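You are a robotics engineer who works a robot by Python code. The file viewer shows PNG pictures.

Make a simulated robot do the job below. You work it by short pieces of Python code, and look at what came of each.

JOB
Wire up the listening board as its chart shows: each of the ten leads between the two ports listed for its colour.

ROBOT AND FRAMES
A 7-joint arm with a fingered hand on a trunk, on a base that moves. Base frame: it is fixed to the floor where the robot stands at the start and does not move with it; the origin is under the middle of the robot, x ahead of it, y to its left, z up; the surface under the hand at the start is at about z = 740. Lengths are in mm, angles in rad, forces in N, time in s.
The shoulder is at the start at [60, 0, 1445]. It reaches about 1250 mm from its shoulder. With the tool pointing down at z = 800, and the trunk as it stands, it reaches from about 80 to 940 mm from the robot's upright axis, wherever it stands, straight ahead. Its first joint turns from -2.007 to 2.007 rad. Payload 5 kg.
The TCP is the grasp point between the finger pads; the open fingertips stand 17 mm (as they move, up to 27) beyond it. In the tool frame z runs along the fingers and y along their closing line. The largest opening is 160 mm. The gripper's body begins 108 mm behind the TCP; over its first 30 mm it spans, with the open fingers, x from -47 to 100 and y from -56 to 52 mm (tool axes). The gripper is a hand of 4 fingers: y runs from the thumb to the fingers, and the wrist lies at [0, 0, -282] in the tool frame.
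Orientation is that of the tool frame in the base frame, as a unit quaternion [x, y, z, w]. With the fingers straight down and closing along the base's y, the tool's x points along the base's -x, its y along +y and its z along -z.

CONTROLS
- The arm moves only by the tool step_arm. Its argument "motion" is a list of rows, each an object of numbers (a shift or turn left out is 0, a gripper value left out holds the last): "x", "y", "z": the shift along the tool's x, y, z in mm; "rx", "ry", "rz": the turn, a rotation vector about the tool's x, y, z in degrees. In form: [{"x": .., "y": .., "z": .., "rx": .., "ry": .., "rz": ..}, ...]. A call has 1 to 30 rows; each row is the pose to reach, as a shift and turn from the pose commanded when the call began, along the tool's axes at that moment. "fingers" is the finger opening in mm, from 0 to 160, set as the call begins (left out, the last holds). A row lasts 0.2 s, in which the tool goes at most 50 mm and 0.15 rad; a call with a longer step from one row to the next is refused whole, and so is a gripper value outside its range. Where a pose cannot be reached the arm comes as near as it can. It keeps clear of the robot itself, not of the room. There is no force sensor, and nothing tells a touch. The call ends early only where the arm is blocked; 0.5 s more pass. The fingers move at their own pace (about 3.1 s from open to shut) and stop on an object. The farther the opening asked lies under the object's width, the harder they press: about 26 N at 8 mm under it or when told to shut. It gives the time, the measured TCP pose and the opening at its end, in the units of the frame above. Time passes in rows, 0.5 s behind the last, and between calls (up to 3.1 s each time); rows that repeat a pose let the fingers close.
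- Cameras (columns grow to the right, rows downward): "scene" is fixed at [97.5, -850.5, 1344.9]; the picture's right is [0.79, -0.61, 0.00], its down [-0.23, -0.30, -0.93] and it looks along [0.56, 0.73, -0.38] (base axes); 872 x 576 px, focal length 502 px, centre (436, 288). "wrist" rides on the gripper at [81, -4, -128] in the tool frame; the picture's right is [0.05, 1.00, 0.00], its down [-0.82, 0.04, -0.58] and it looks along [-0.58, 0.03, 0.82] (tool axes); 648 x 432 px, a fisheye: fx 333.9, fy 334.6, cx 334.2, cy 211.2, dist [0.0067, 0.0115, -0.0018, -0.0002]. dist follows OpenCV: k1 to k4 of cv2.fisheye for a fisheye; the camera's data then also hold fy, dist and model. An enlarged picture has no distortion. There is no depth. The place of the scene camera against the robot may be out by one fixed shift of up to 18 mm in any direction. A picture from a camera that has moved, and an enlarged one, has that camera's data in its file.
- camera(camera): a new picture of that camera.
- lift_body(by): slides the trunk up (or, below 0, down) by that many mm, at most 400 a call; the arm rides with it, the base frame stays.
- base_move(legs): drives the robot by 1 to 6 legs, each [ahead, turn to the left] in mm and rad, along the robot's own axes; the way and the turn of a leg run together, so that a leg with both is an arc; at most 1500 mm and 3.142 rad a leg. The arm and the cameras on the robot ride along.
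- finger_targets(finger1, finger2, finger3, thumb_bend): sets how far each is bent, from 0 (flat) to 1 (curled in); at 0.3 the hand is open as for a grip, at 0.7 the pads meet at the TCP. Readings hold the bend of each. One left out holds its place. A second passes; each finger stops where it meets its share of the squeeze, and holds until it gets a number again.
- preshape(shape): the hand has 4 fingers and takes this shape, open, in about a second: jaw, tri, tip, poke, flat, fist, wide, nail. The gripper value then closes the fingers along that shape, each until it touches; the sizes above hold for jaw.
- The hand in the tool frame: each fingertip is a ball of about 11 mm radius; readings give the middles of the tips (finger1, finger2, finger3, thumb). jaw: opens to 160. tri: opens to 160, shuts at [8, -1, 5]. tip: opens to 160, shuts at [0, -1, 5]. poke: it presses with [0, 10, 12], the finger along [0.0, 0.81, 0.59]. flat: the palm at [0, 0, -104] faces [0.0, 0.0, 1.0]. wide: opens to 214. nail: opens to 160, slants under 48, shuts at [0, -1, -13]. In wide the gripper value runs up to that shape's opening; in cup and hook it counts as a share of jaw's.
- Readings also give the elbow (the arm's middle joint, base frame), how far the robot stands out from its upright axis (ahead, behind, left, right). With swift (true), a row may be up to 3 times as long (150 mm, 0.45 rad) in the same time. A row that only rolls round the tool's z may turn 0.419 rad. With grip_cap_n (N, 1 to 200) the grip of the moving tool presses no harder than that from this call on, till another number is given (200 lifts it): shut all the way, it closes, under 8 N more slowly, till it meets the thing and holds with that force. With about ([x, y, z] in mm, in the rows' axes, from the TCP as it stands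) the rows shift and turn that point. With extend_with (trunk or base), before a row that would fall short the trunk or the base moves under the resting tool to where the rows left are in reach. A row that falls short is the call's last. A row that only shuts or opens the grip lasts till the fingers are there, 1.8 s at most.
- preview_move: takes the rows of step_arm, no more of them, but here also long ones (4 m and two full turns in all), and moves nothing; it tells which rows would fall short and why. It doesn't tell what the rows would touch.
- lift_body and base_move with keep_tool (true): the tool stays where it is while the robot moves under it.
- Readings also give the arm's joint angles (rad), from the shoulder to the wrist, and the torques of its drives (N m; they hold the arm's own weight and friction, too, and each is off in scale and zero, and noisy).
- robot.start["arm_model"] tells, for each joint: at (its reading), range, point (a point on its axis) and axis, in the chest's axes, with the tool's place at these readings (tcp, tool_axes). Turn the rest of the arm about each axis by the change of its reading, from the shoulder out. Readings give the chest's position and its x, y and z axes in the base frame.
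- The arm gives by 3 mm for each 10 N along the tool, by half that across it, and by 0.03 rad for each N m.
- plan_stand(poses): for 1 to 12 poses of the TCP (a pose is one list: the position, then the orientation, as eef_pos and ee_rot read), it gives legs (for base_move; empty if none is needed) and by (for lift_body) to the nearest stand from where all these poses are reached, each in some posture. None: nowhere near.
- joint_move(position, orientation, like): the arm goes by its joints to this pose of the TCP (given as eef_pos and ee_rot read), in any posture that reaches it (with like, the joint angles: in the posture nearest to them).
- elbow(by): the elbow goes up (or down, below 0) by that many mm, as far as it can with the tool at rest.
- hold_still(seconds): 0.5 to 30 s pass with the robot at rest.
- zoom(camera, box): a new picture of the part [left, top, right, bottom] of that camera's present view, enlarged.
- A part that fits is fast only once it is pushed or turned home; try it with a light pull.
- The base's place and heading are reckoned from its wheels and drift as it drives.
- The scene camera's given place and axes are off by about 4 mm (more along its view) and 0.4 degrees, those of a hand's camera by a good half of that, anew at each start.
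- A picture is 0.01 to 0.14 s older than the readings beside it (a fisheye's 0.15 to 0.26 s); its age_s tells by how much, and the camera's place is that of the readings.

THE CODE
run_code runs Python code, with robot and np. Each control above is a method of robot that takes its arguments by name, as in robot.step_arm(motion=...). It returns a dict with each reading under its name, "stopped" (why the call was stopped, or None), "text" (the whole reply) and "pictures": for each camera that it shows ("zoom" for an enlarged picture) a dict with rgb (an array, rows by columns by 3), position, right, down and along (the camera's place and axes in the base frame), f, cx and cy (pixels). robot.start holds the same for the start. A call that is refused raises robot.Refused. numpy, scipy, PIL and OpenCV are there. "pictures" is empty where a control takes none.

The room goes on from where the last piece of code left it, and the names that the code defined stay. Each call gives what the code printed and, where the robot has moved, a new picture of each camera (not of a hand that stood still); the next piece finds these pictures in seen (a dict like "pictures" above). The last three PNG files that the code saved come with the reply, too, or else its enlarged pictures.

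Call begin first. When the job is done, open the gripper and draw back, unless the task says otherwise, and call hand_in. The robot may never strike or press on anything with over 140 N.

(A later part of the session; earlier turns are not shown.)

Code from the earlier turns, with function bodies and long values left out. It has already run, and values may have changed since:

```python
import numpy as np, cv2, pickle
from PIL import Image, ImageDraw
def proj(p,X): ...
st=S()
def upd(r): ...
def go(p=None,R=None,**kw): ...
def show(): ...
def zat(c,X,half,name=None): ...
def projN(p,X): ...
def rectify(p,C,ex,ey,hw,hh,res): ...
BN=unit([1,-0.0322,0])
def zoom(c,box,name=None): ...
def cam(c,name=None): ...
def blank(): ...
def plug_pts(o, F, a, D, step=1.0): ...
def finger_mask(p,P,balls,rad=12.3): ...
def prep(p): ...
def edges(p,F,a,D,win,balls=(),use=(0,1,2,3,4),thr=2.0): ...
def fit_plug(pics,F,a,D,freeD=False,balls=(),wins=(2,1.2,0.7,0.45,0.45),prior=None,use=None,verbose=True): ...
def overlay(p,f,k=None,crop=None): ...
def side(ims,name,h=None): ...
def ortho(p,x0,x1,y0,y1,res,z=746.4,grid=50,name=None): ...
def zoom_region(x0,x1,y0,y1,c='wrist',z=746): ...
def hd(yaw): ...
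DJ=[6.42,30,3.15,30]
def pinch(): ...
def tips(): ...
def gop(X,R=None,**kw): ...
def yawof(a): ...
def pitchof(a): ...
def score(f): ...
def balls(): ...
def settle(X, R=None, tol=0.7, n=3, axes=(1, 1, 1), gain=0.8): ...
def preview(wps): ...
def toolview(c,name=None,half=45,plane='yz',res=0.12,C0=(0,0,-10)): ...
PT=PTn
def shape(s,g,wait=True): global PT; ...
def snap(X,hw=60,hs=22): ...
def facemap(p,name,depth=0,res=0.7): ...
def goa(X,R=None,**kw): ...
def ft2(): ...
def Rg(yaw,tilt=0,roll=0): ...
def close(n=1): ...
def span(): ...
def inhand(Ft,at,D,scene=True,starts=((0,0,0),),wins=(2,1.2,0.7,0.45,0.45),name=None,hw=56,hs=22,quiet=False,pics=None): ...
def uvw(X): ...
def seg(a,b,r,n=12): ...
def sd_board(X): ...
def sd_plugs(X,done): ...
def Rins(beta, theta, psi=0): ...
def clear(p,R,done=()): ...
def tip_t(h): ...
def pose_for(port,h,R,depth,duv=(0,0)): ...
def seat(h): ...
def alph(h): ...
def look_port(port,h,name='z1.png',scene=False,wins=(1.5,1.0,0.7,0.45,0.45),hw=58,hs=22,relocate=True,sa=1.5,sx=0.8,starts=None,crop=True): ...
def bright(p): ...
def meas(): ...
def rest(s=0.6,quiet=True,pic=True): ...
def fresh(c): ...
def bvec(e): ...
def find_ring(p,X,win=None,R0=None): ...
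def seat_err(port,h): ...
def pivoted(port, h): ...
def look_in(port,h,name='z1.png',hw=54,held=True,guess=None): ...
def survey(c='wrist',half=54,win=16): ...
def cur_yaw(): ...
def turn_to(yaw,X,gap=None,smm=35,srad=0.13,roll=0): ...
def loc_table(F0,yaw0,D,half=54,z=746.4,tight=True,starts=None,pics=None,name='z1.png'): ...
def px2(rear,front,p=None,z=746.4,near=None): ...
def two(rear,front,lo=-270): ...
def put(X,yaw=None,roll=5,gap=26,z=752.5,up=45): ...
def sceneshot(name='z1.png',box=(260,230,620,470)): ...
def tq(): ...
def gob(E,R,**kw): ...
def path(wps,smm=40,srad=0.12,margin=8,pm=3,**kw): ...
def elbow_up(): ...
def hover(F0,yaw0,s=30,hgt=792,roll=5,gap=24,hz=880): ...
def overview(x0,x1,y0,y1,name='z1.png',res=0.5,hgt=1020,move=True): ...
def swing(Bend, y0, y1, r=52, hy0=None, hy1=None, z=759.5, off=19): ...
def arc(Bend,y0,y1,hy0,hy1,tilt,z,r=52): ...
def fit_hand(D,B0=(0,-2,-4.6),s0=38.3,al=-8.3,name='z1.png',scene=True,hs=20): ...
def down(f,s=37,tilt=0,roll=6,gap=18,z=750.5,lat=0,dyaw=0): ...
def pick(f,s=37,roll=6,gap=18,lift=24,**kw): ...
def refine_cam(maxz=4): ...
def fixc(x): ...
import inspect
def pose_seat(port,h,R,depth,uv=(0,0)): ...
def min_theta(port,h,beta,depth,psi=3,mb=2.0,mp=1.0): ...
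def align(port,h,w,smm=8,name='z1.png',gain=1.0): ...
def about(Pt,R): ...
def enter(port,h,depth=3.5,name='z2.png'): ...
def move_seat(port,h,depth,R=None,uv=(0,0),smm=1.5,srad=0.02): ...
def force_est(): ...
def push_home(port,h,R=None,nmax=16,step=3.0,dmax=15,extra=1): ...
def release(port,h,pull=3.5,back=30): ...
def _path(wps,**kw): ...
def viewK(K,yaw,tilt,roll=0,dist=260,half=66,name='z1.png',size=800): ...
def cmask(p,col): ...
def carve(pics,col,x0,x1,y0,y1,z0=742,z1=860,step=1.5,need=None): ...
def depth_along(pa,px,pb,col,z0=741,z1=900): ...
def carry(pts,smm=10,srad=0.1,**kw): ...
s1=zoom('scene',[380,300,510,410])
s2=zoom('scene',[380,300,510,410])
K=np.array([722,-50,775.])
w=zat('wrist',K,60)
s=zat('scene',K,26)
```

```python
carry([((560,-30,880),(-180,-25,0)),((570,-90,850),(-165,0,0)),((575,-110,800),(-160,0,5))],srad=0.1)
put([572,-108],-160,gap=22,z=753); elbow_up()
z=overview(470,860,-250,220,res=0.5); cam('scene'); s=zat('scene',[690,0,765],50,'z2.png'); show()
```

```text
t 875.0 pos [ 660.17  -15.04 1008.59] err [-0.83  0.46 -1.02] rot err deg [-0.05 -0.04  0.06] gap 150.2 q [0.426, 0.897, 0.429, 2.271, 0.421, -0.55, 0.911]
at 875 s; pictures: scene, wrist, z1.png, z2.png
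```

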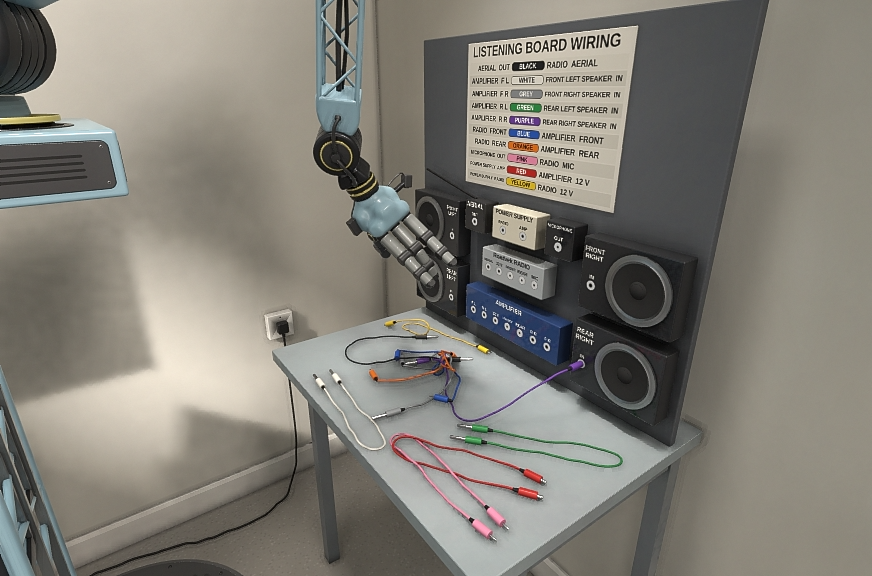

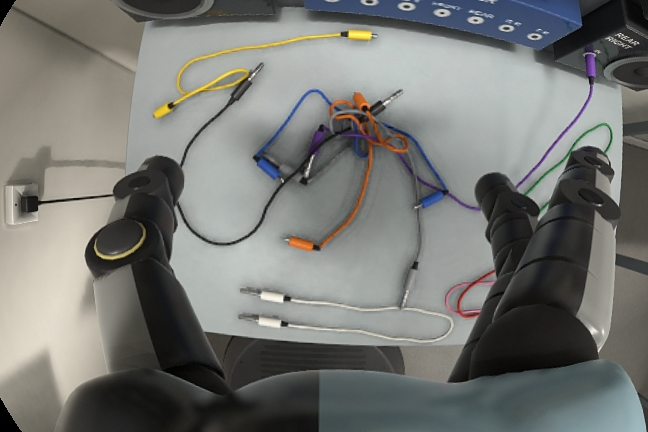

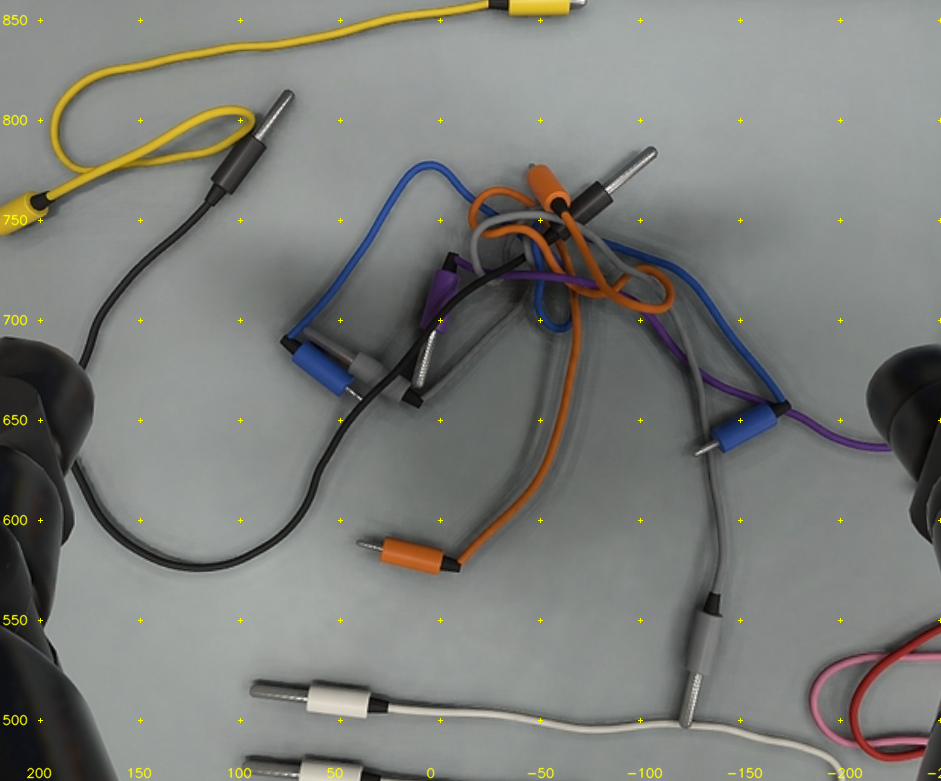

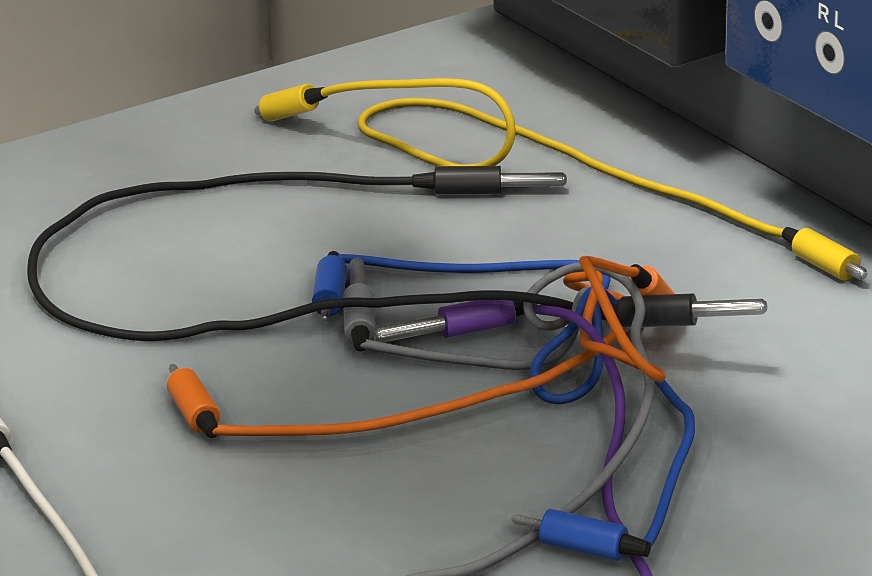

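```python
def cord(pa,pb,col,xy,zref=746.4,**kw):
    px=[proj(pa,[x,y,zref]) for x,y in xy]
    for q,r in zip(xy,depth_along(pa,px,pb,col,**kw)): print(q,r)
cord(z,s,'black',[(722,-28),(700,2),(678,20),(655,41),(630,59),(605,66),(585,90),(577,125)],z1=830)
```

```text
(722, -28) [[722.3, -28.1, 744.5], [719.9, -27.4, 761.5], [712.9, -25.3, 812.5]]
(700, 2) [[699.1, 1.7, 756.5], [698.1, 1.3, 769.0], [694.8, 0.1, 808.0], [693.9, -0.3, 818.0]]
(678, 20) [[678.0, 20.1, 745.0], [677.8, 19.4, 754.0], [677.3, 18.3, 769.0], [675.9, 15.1, 811.5]]
(655, 41) [[655.1, 40.6, 749.5], [656.5, 32.7, 812.5]]
(630, 59) [[629.6, 59.7, 742.0], [635.5, 47.9, 812.5]]
(605, 66) [[604.4, 66.7, 742.5], [614.6, 53.6, 813.5]]
(585, 90) [[584.2, 91.1, 742.0], [596.9, 74.9, 808.5]]
(577, 125) [[576.3, 126.1, 743.0], [584.6, 113.2, 782.5]]
at 875 s; pictures: none, as the robot has not moved
```

```python
def cord_local(col,X0,half=60,z=742.0,rad=14):
    # centre and heading of a cord on the table near X0, from the wrist camera
    fresh('wrist'); w=zat('wrist',[X0[0],X0[1],z],half); im,G=rectify(w,[X0[0],X0[1],z],[0,-1,0],[-1,0,0],30,30,0.2)
    m=cmask(dict(rgb=np.ascontiguousarray(im)),col)&(im.max(2)>0); P=G[m][:,:2]; c=np.array(X0[:2],float)
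    for i in range(3):
        Q=P[np.linalg.norm(P-c,axis=1)<rad]; mu=Q.mean(0); u,s_,vt=np.linalg.svd(Q-mu,full_matrices=False); a=vt[0]; c=mu+a*((np.array(X0[:2])-mu)@a)
    yaw=yawof(a); near=cur_yaw(); yaw=near+(yaw-near+90)%180-90
    print('cord at',c,'yaw %.1f'%yaw,'width %.1f'%(s_[1]/np.sqrt(len(Q))*3.46)); return dict(F=np.r_[c,z],a=hd(yaw),im=im)
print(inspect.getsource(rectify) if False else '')
hover([620,62],-17,s=0,hgt=795,gap=20); f=cord_local('black',[620,62]); Image.fromarray(f['im']).save('z1.png')
```

```text
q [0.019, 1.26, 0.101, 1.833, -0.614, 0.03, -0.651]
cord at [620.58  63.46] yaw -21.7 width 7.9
at 884 s; pictures: scene, wrist, z1.png
```

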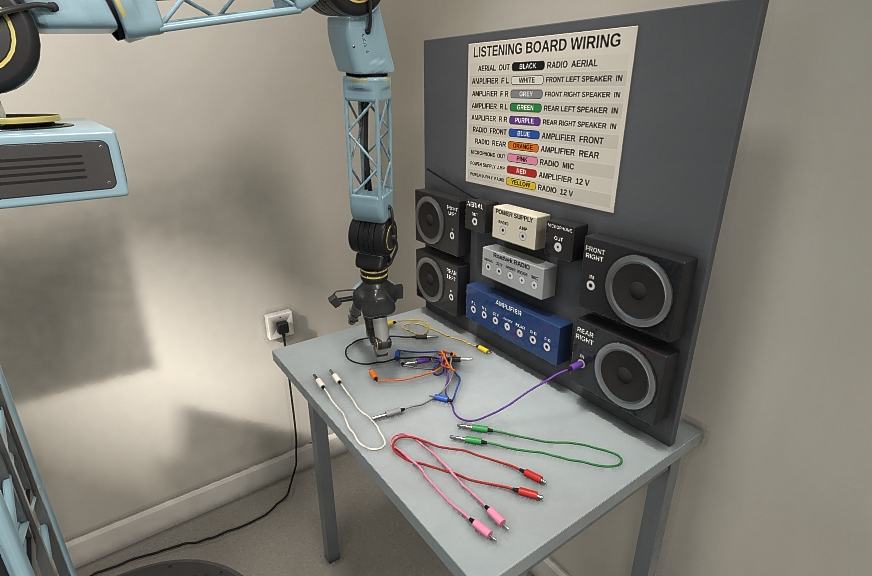

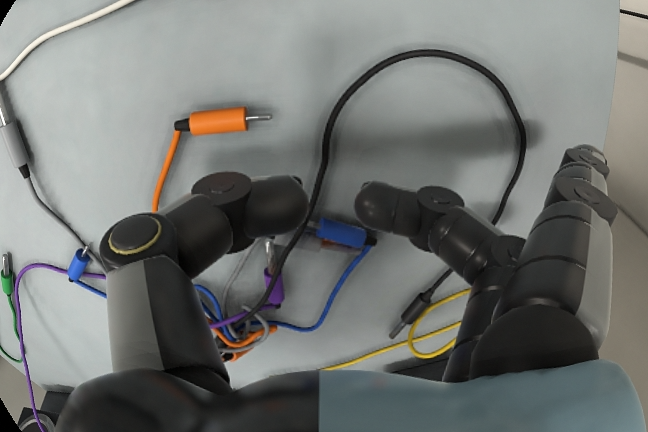

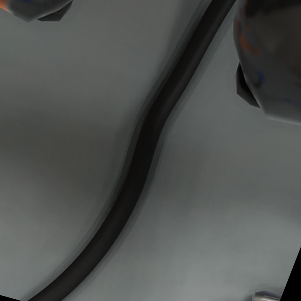

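```python
go(st.p+[0,0,50],quiet=True)
r=upd(robot.lift_body(by=-200,keep_tool=True)); elbow_up(); show(); print(r['elbow'],r['chest position'])
gop([620,63,795],Rg(-20,0,5),quiet=True); rest(); f=cord_local('black',[620,62])
down(f,s=0,gap=14,z=750.0); close(2); go(st.p+[0,0,20],smm=6,quiet=True); rest(); w=zat('wrist',pinch(),70); cam('scene'); s=zat('scene',pinch(),30); side([bright(w)['rgb'],bright(s)['rgb']],'z1.png',h=480); print(span())
```

```text
t 889.3 pos [620.2  64.2 831.4] err [-0.25  0.72 -1.69] rot err deg [-0.12  0.06  0.19] gap 19.0 q [0.161, 0.784, 0.279, 2.075, -0.403, 0.298, -0.855]
[438.4, -72.5, 1528.6] [-0.7, 0.6, 1209.3]
cord at [619.97  61.91] yaw -19.8 width 6.8
down err along 0.4 left -1.2 z 1.0 tips z [765.23 751.89 766.19 752.67] gap 14.0
closed gap 0.0 span 18.9 [  0.2   7.1 -11. ] [  0.1 -11.8 -14.1]
18.9
at 899 s; pictures: scene, wrist, z1.png
```

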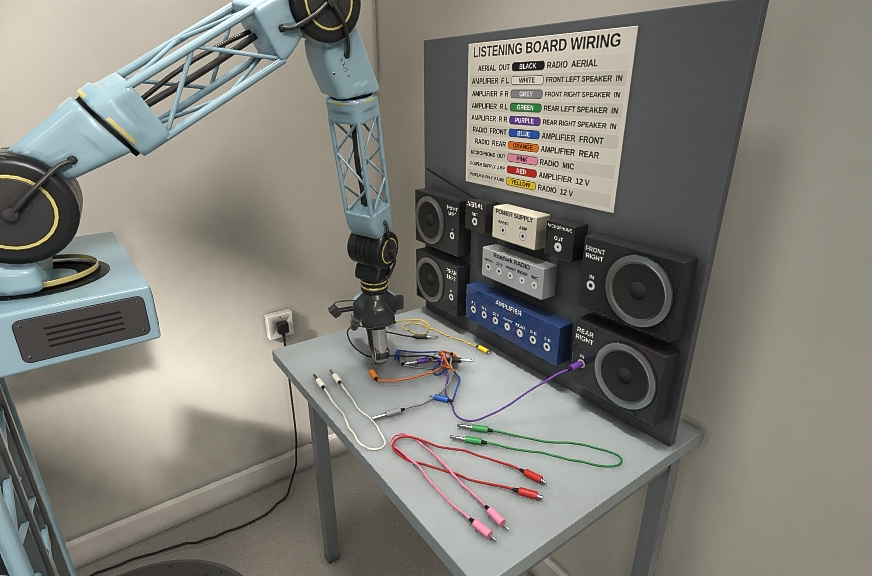

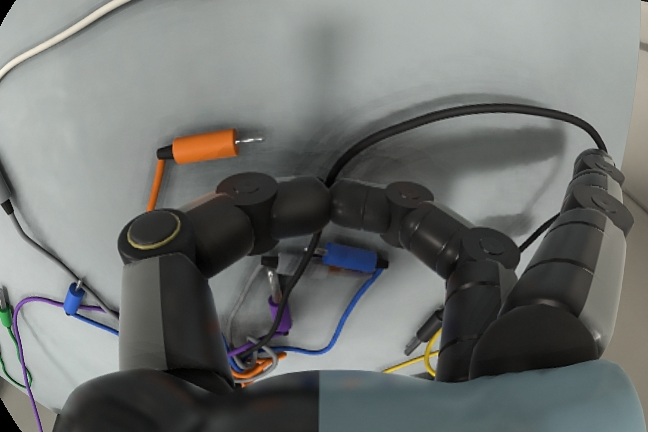

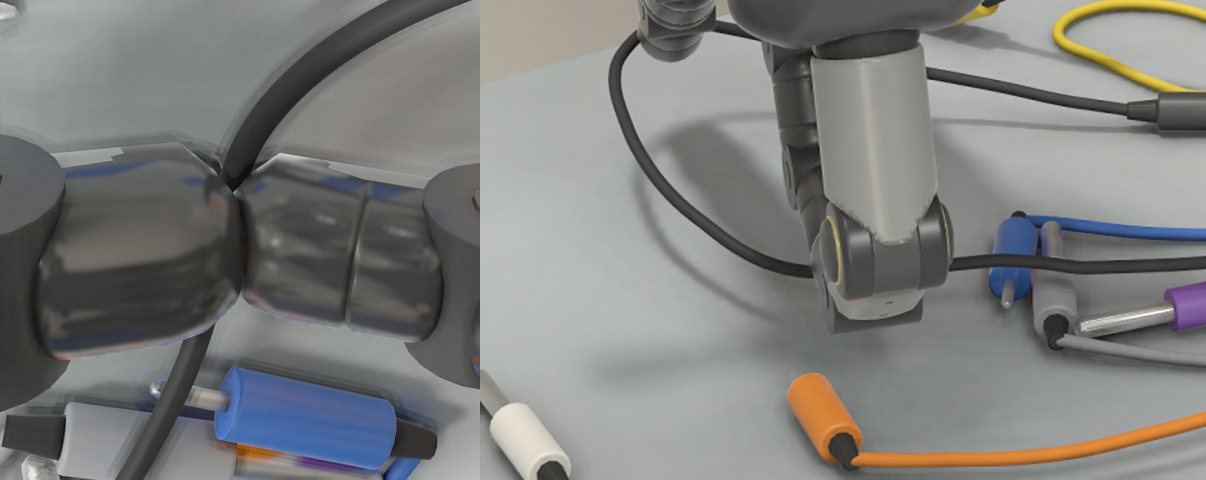

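```python
carry([((625,52,810),(-25,0,3)),((605,5,825),(-10,0,0)),((595,-45,825),(5,0,0)),((600,-95,815),(25,0,0))]); rest()
K=np.array([722,-45,772.]); w=zat('wrist',K,75); cam('scene'); s=zat('scene',K,40); side([bright(w)['rgb'],bright(s)['rgb']],'z1.png',h=600); tq()
```

```text
[-0.79, -37.38, 5.26, -4.79, -0.27, 0.13, -0.25] defl [ 1.64 -0.4  -3.25] span 18.9
at 905 s; pictures: scene, wrist, z1.png
```

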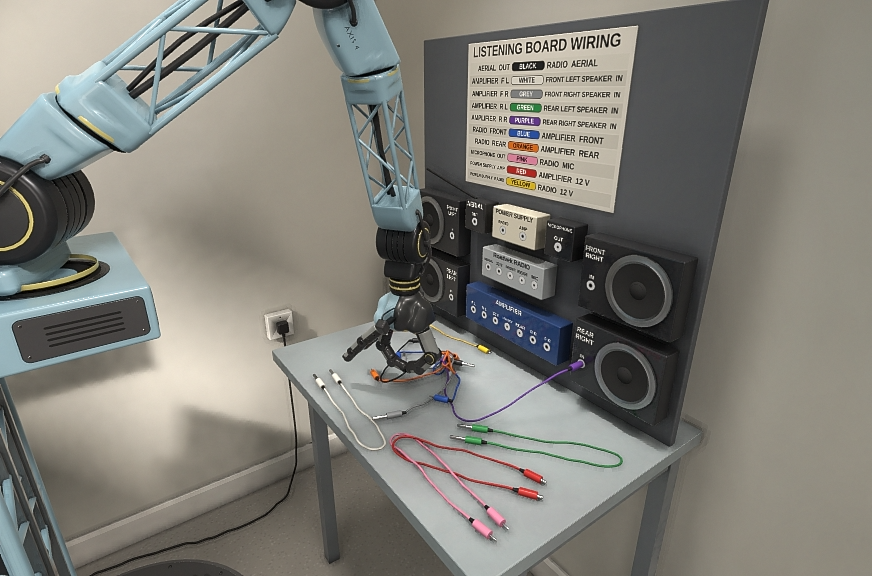

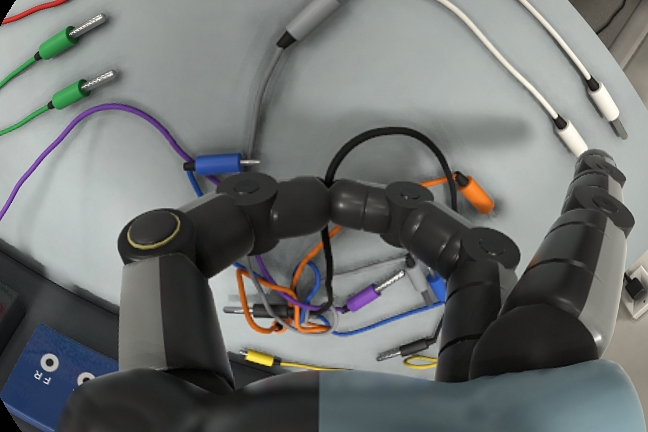

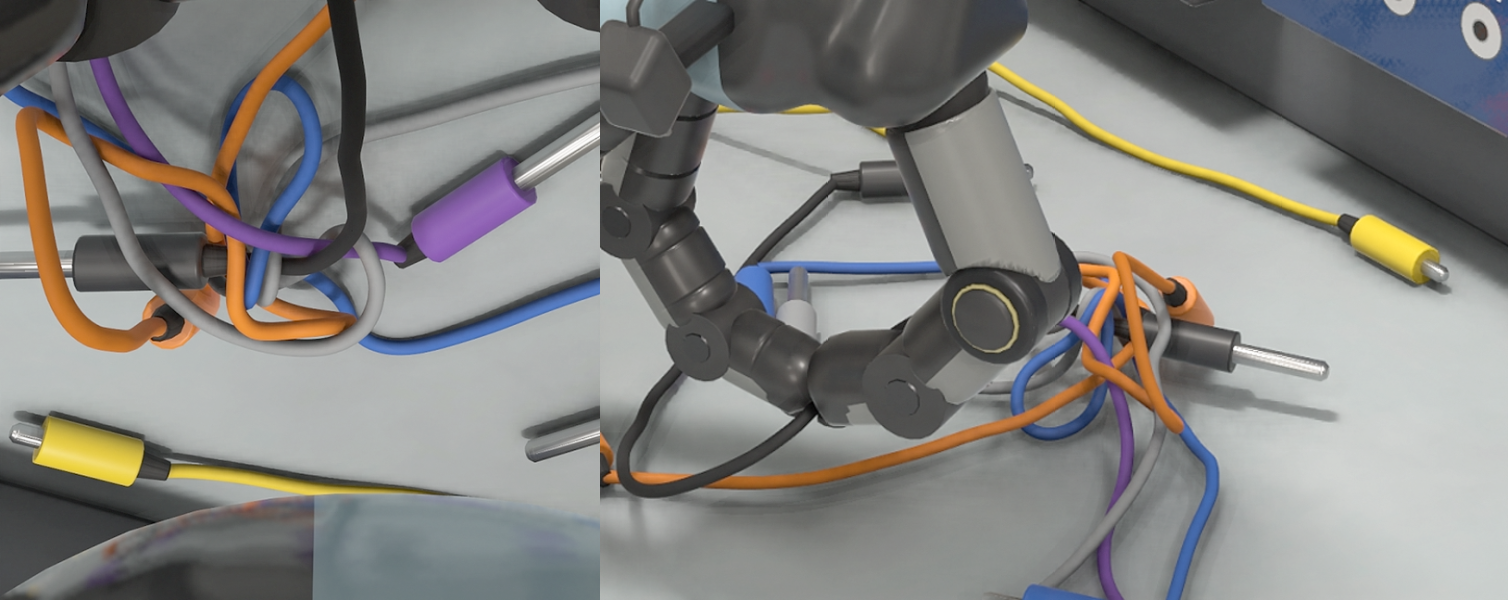

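```python
carry([((585,-98,790),(25,0,5)),((578,-96,765),(25,0,5))],smm=6); gop([578,-96,754],smm=4,quiet=True); go(fingers=18,quiet=True); go(st.p+[0,0,50],smm=15,quiet=True)
z=overview(470,860,-250,220,res=0.5); cam('scene'); s=zat('scene',[690,-30,765],45,'z2.png'); show()
```

```text
t 923.0 pos [ 661.42  -16.35 1008.01] err [ 0.42 -0.85 -1.6 ] rot err deg [0.02 0.24 0.15] gap 150.3 q [0.209, 0.396, 0.197, 2.32, 0.529, -0.099, 0.983]
at 923 s; pictures: scene, wrist, z1.png, z2.png
```

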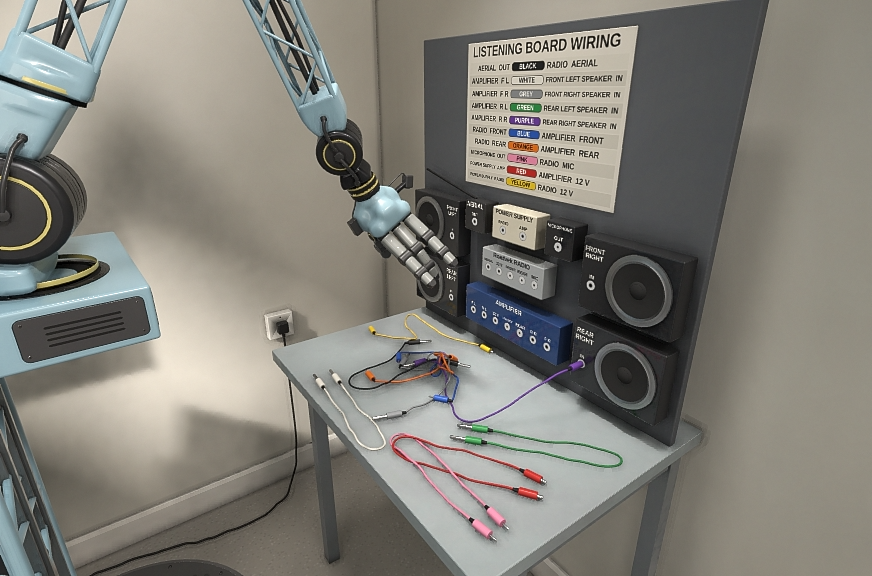

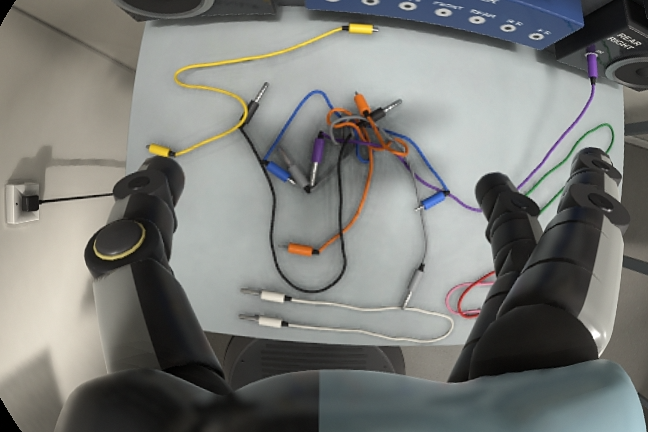

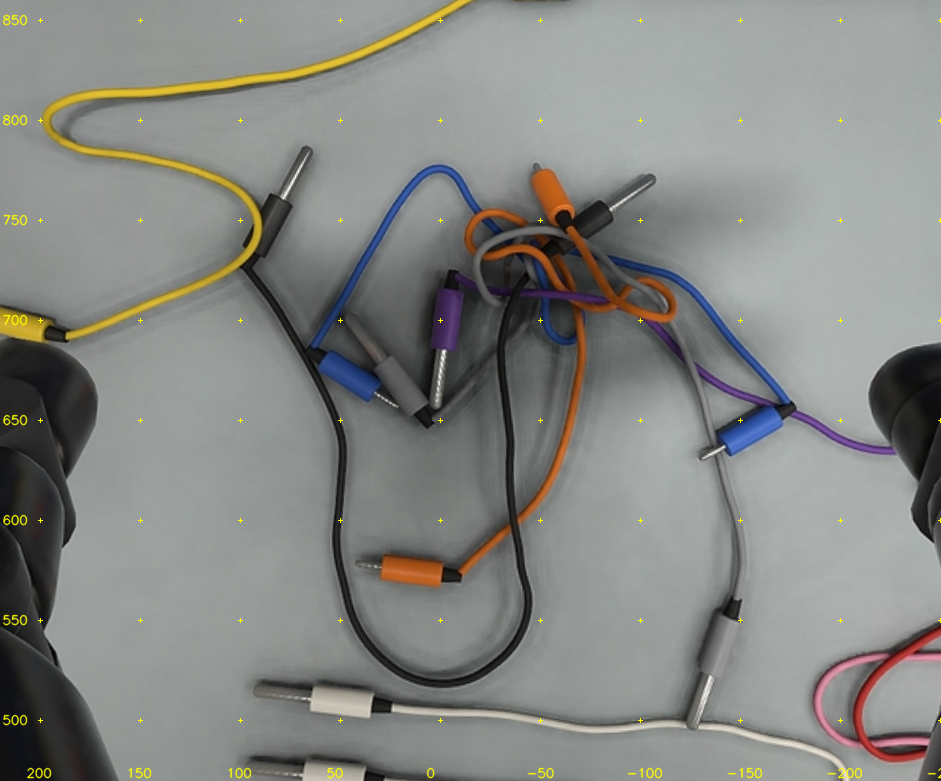

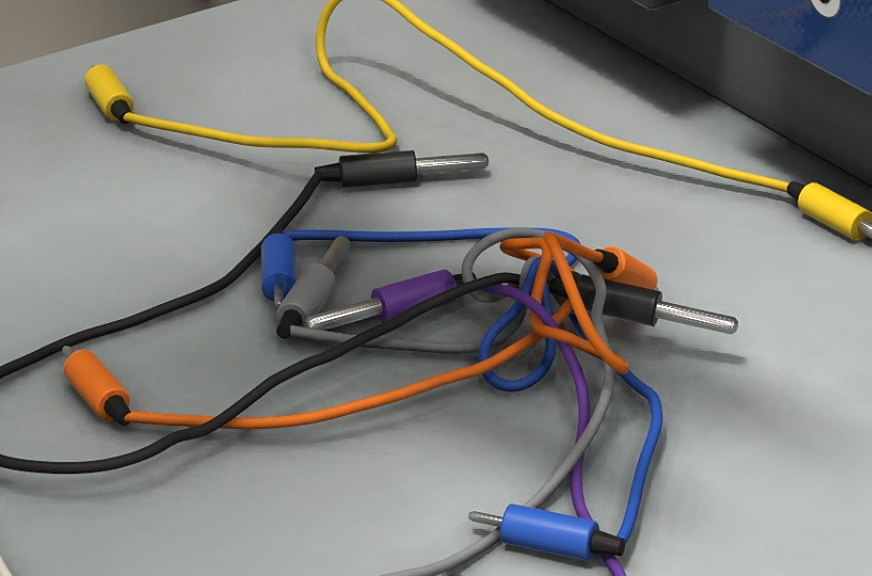

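```python
F,yw=two((545,-142),(525,-135)); print(F,yw)
hover(F,yw,s=20,gap=22); f=loc_table(F,yw,DJ); Image.fromarray(f['ov']).save('z1.png')
```

```text
[ 525.  -135.   746.4] -199.29004621918875
q [0.005, 0.86, -0.264, 2.168, 0.663, 0.185, 1.07]
plug F [ 523.88 -134.5   746.39] yaw -199.4 pitch 0.1 [[42, 22, 11, 1, 0]]
at 927 s; pictures: scene, wrist, z1.png
```

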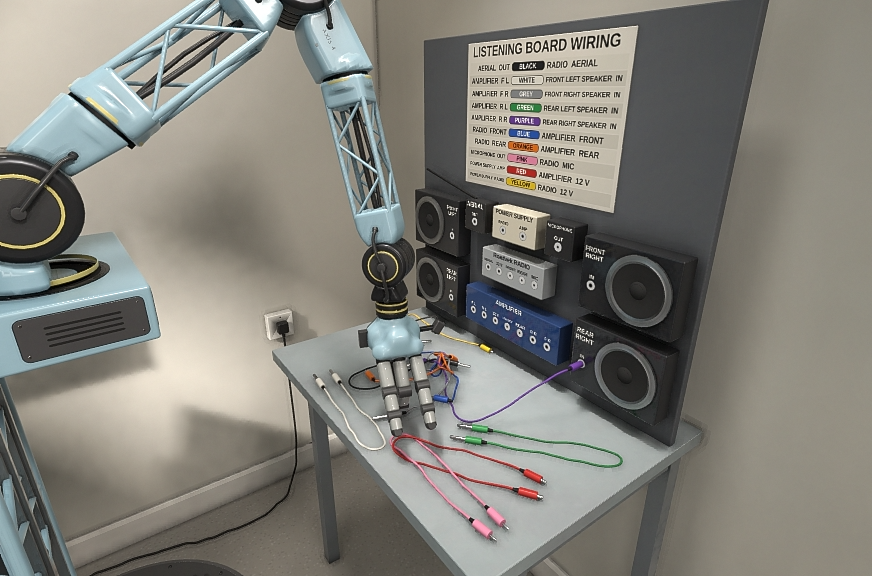

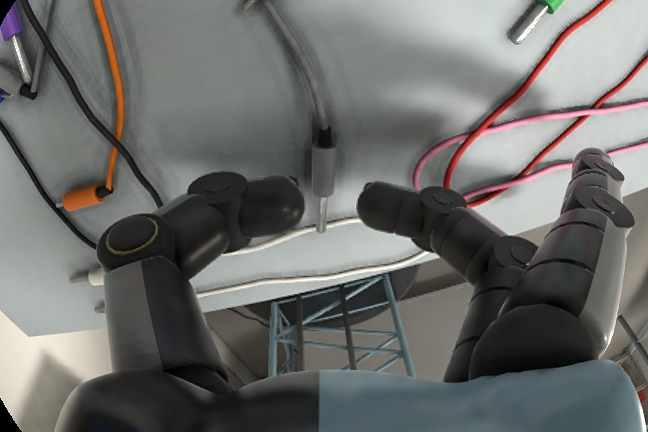

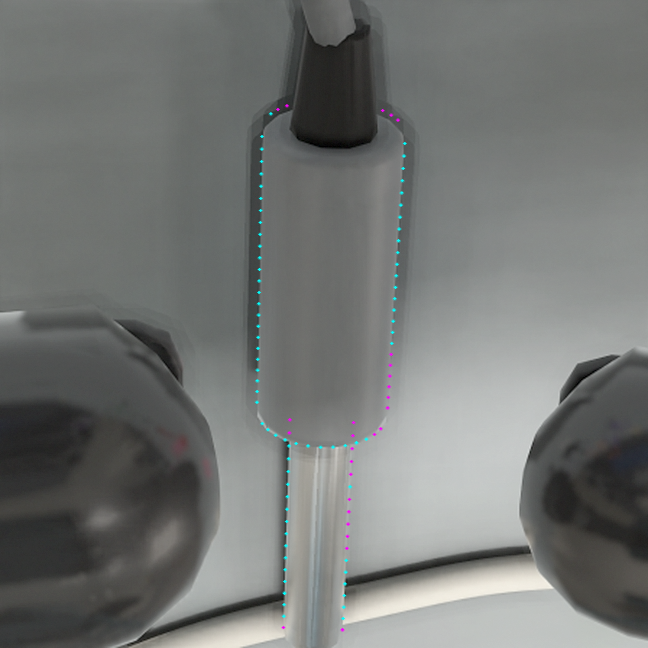

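```python
pick(f,s=16,gap=21)
carry([((530,-125,830),(-180,0,0)),((505,-80,855),(-175,0,0)),((495,-10,858),(-190,0,0)),((515,70,858),(-210,0,0))]); rest(); cam('scene'); s1=zat('scene',[700,-30,775],36)
carry([((565,150,850),(-230,0,0))]); rest(); cam('scene'); s2=zat('scene',[700,-30,775],36); side([bright(s1)['rgb'],bright(s2)['rgb']],'z1.png'); tq()
```

```text
down err along 0.0 left -1.4 z 1.6 tips z [768.16 754.47 767.36 752.44] gap 22.4
closed gap 4.4 span 26.0 [  0.   10.5 -11.8] [ -0.2 -15.5 -14.8]
span 26.0
[-0.81, -34.42, -2.79, -4.32, -0.27, -0.03, -0.26] defl [ 0.19 -0.21 -0.72] span 26.7
at 945 s; pictures: scene, wrist, z1.png
```

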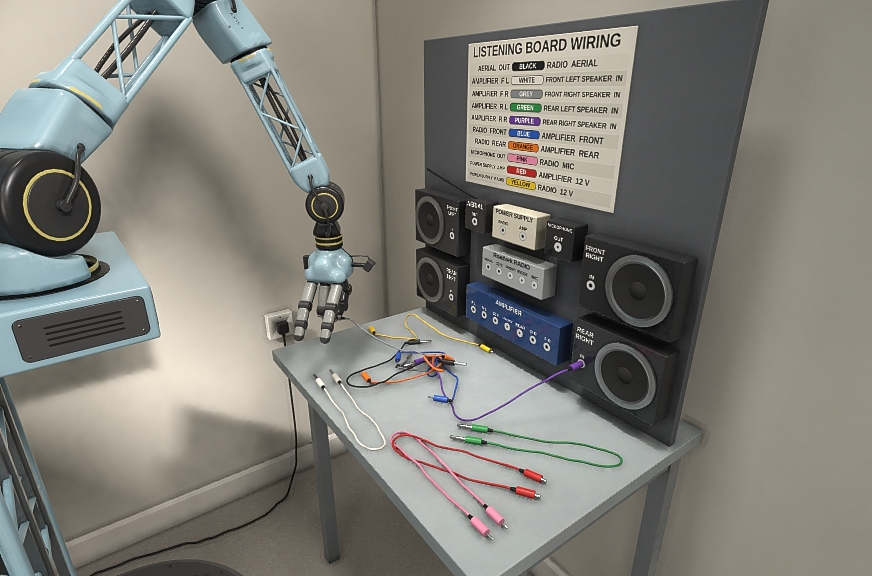

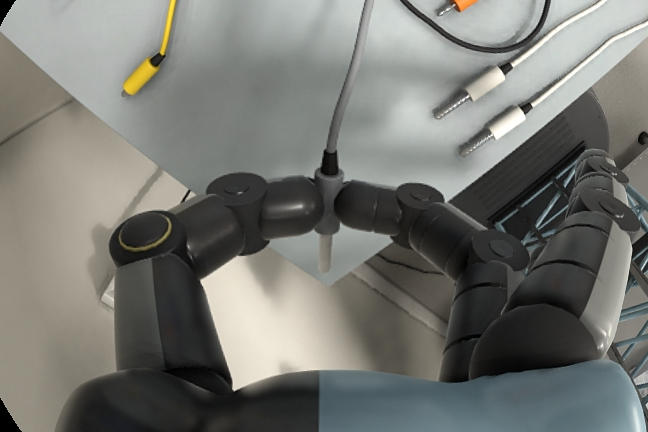

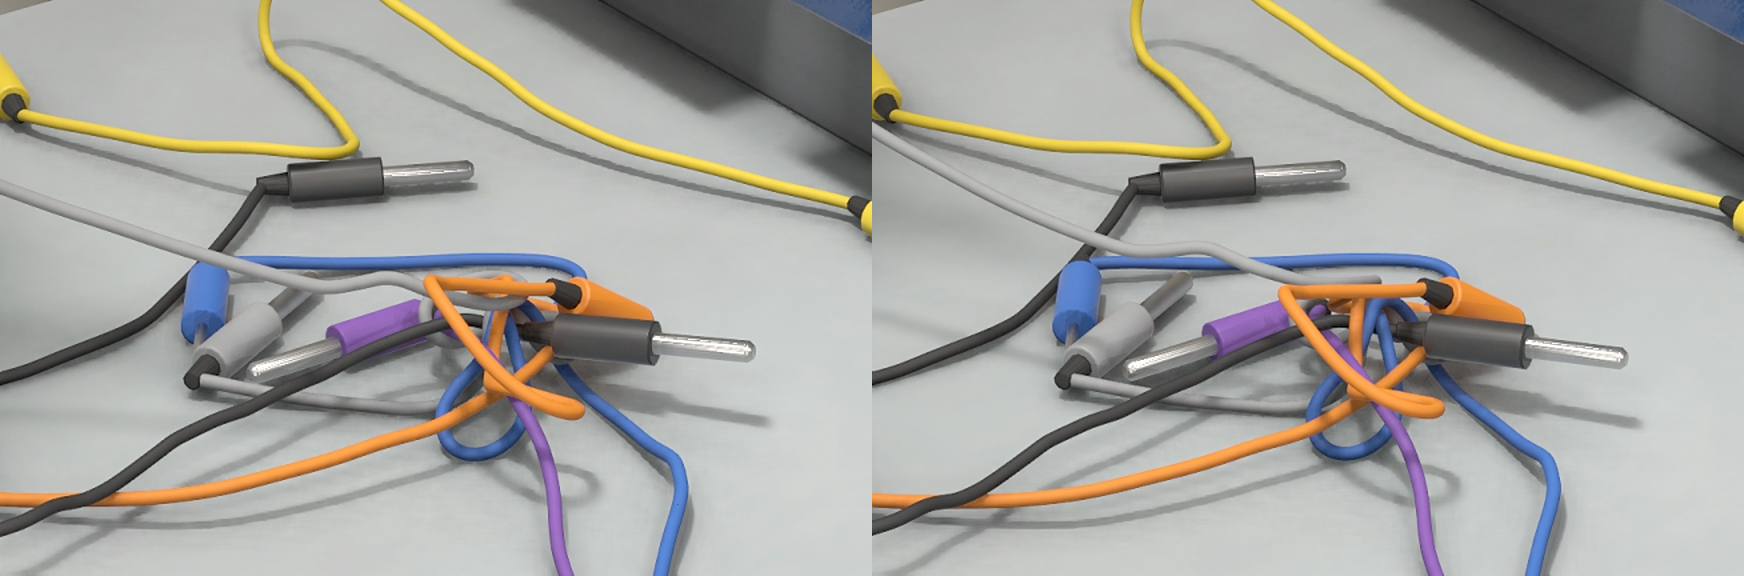

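```python
carry([((575,130,885),(-228,-30,0)),((585,118,900),(-228,-52,0))],srad=0.1); rest(); K=np.array([700,-30,770.])
w=zat('wrist',K,54); Image.fromarray(bright(w)['rgb']).resize((800,800),Image.LANCZOS).save('z1.png'); show()
```

```text
t 948.3 pos [590.31 109.33 891.28] err [-0.65 -1.31 -1.33] rot err deg [ 0.07  0.13 -0.15] gap 130.1 q [-1.543, 1.326, -1.066, 2.25, 0.915, 0.18, 2.443]
at 948 s; pictures: scene, wrist, z1.png
```

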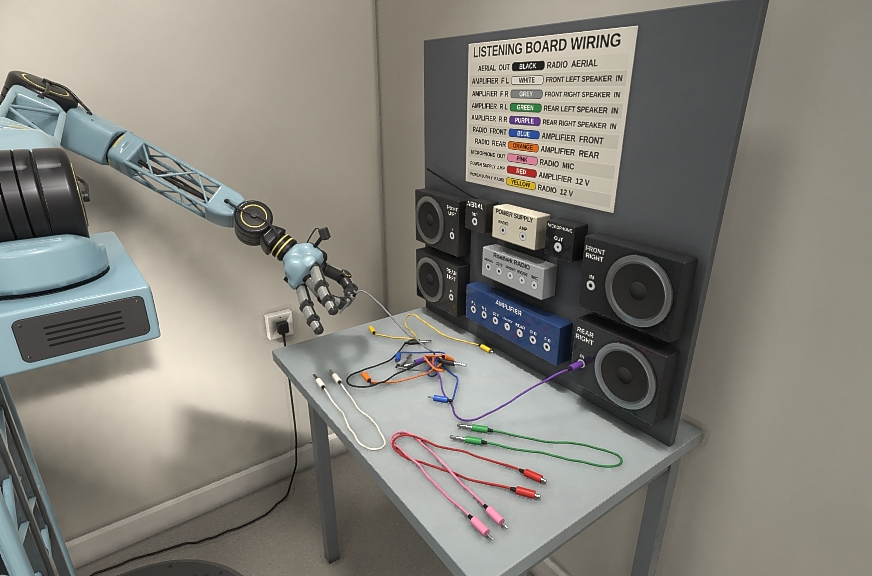

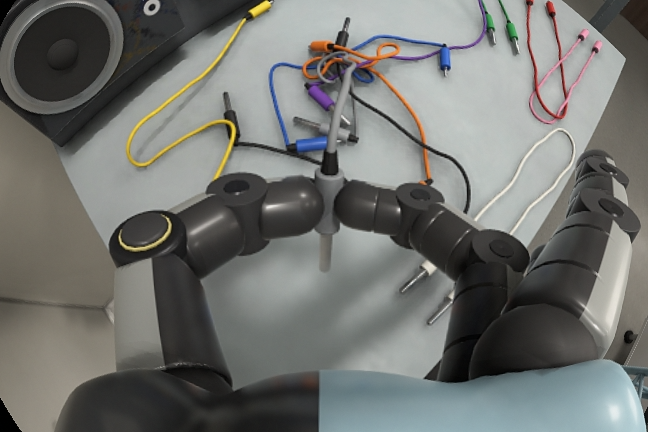

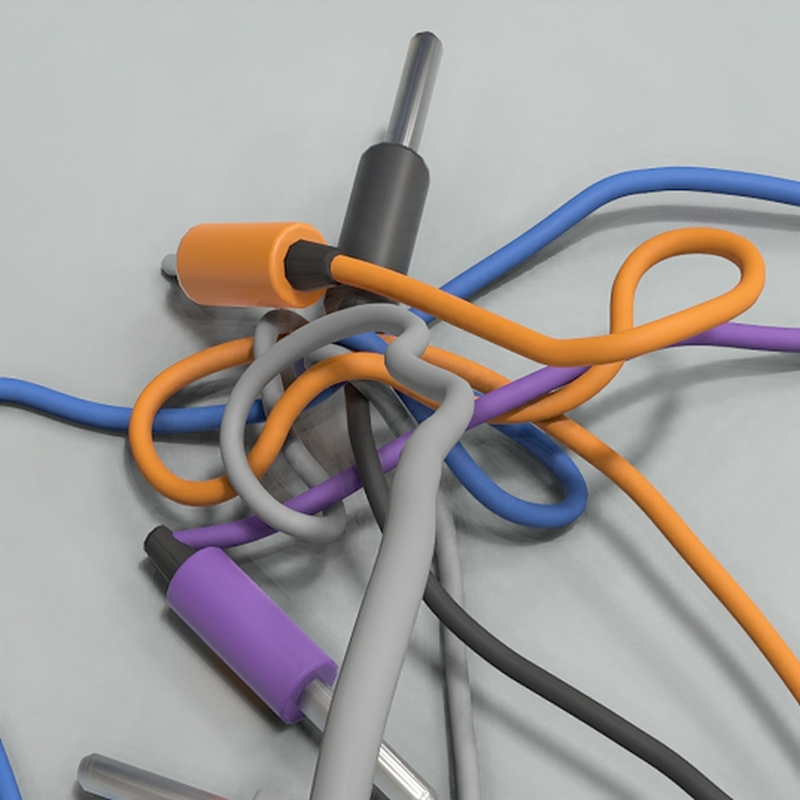

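```python
print(st.last['elbow'])
_path1=_path
def _path(wps,**kw):
    ok=_path1(wps,**kw)
    if abs(st.last['elbow'][1])>400: print('ELBOW',st.last['elbow'])
    return ok
carry([((570,110,885),(-220,-15,0)),((540,50,885),(-200,0,0))],srad=0.1); elbow_up(); show()
carry([((545,-40,900),(-180,0,0)),((610,-115,945),(-180,0,0)),((690,-135,965),(-180,-5,0))]); rest(); cam('scene'); K=np.array([700,-35,790.]); s1=zat('scene',K,40)
carry([((745,-95,975),(-180,-12,0)),((765,-30,975),(-180,-18,0))]); rest(); cam('scene'); s2=zat('scene',K,40); side([bright(s1)['rgb'],bright(s2)['rgb']],'z1.png'); tq(); show()
```

```text
[113.3, 486.4, 1308.4]
t 952.6 pos [540.4  49.3 872.3] err [ 0.57 -0.23 -0.7 ] rot err deg [-0.   -0.    0.08] gap 130.1 q [-0.209, 0.625, -0.122, 2.265, 0.283, 0.265, 1.756]
[-0.89, -36.42, 1.75, -10.14, -0.22, -0.79, -0.24] defl [-0.33 -1.17 -0.7 ] span 26.7
t 964.0 pos [768.38 -31.67 962.89] err [-0.33 -1.17 -0.7 ] rot err deg [-0.16  0.   -0.06] gap 130.1 q [0.023, 0.627, -0.031, 1.918, 0.113, 0.284, 1.422]
at 964 s; pictures: scene, wrist, z1.png
```

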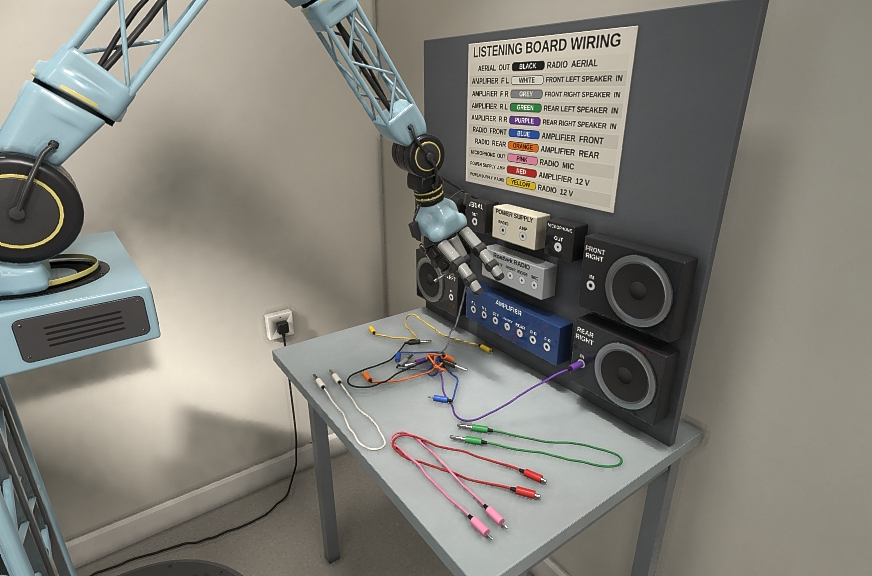

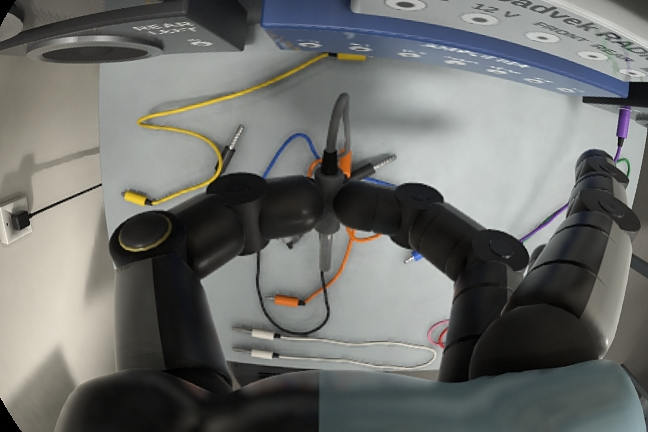

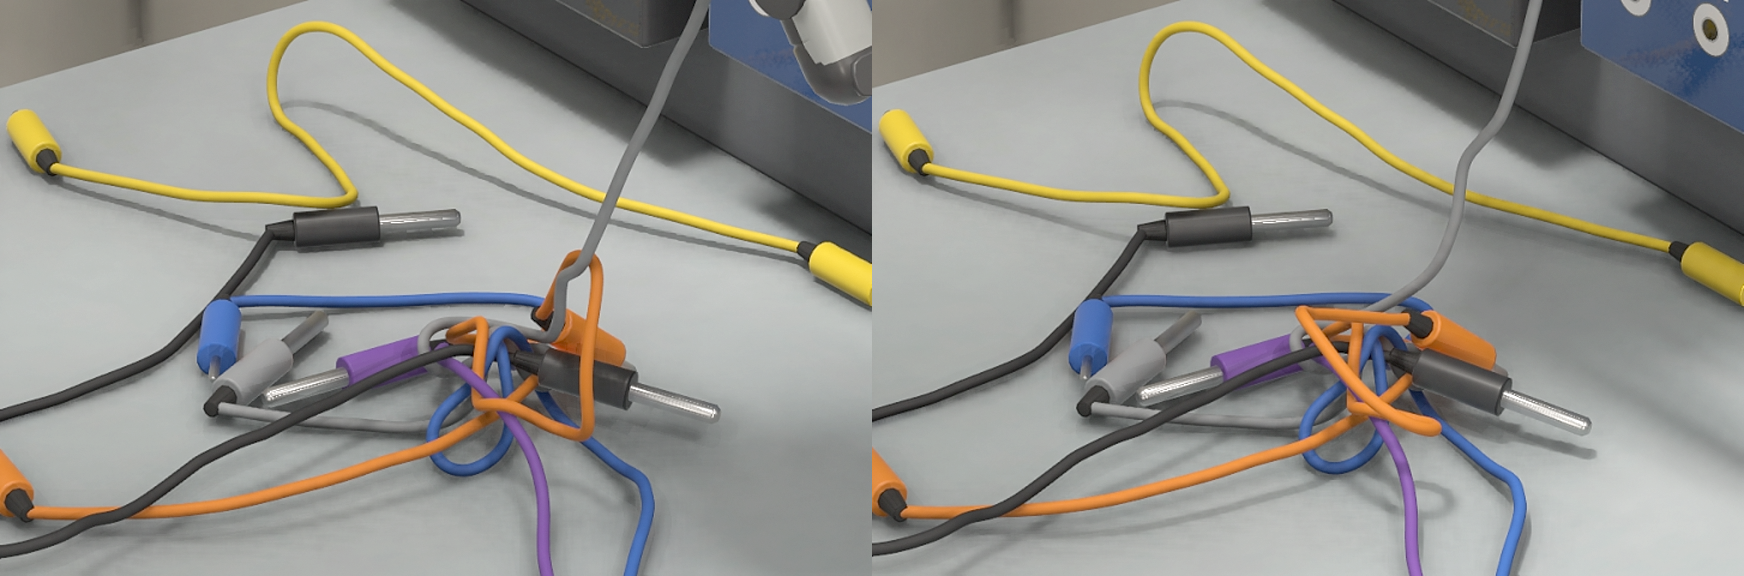

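```python
carry([((755,50,985),(-185,-15,0)),((710,130,950),(-200,-8,0))]); rest(); cam('scene'); s1=zat('scene',K,40)
carry([((640,175,905),(-220,0,0)),((570,165,880),(-230,0,0))]); rest(); cam('scene'); s2=zat('scene',K,40); side([bright(s1)['rgb'],bright(s2)['rgb']],'z1.png'); tq(); show()
```

```text
[-0.32, -34.19, -1.4, -5.74, -0.35, 0.12, -0.22] defl [-0.69 -2.77 -3.42] span 26.7
t 973.3 pos [568.93 161.91 864.58] err [-0.69 -2.77 -3.42] rot err deg [-0.12 -0.1   0.07] gap 130.1 q [-0.529, 0.693, -0.255, 2.138, 0.471, 0.361, 2.328]
at 973 s; pictures: scene, wrist, z1.png
```

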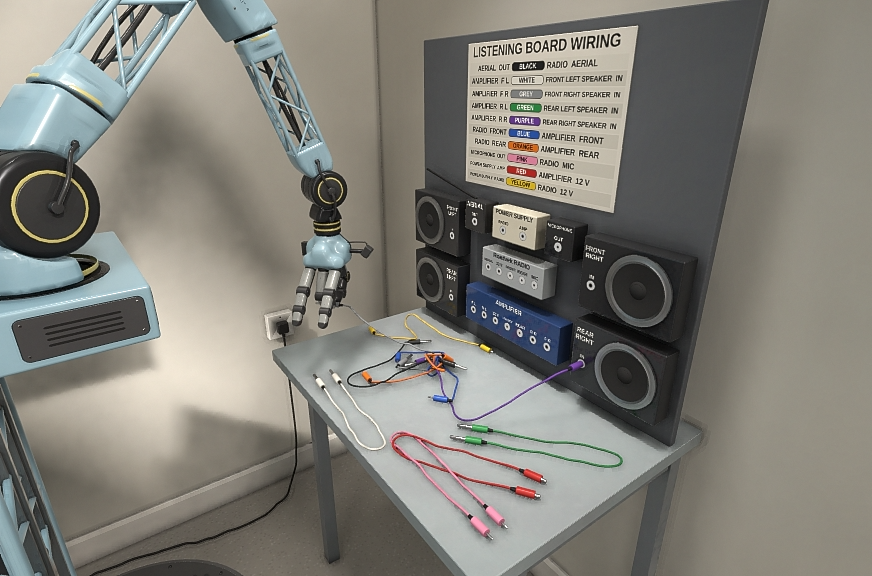

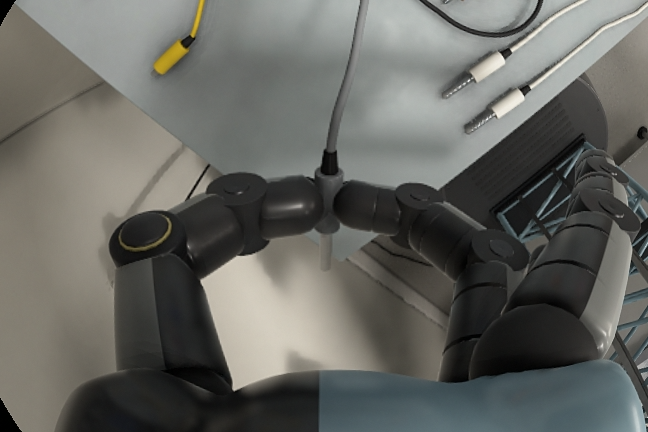

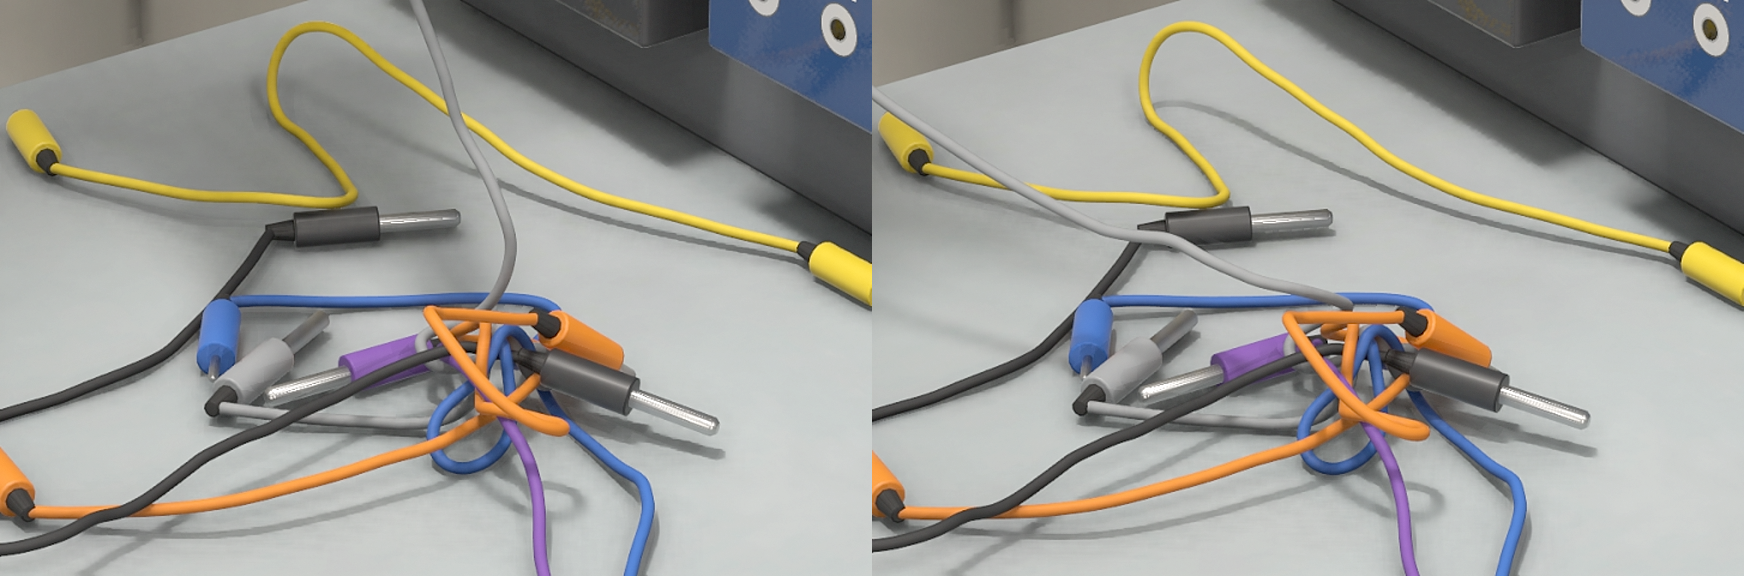

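```python
carry([((610,110,950),(-215,0,0)),((630,60,1000),(-200,0,0))]); rest(); cam('scene'); K=np.array([690,-20,800.]); s1=zat('scene',K,40)
carry([((625,60,1035),(-200,0,0))],smm=6); rest(); cam('scene'); s2=zat('scene',K,40); side([bright(s1)['rgb'],bright(s2)['rgb']],'z1.png'); tq()
```

```text
[-0.02, -30.84, -1.1, -10.34, -0.32, 0.07, -0.23] defl [ 1.45  0.46 -3.59] span 26.7
at 980 s; pictures: scene, wrist, z1.png
```

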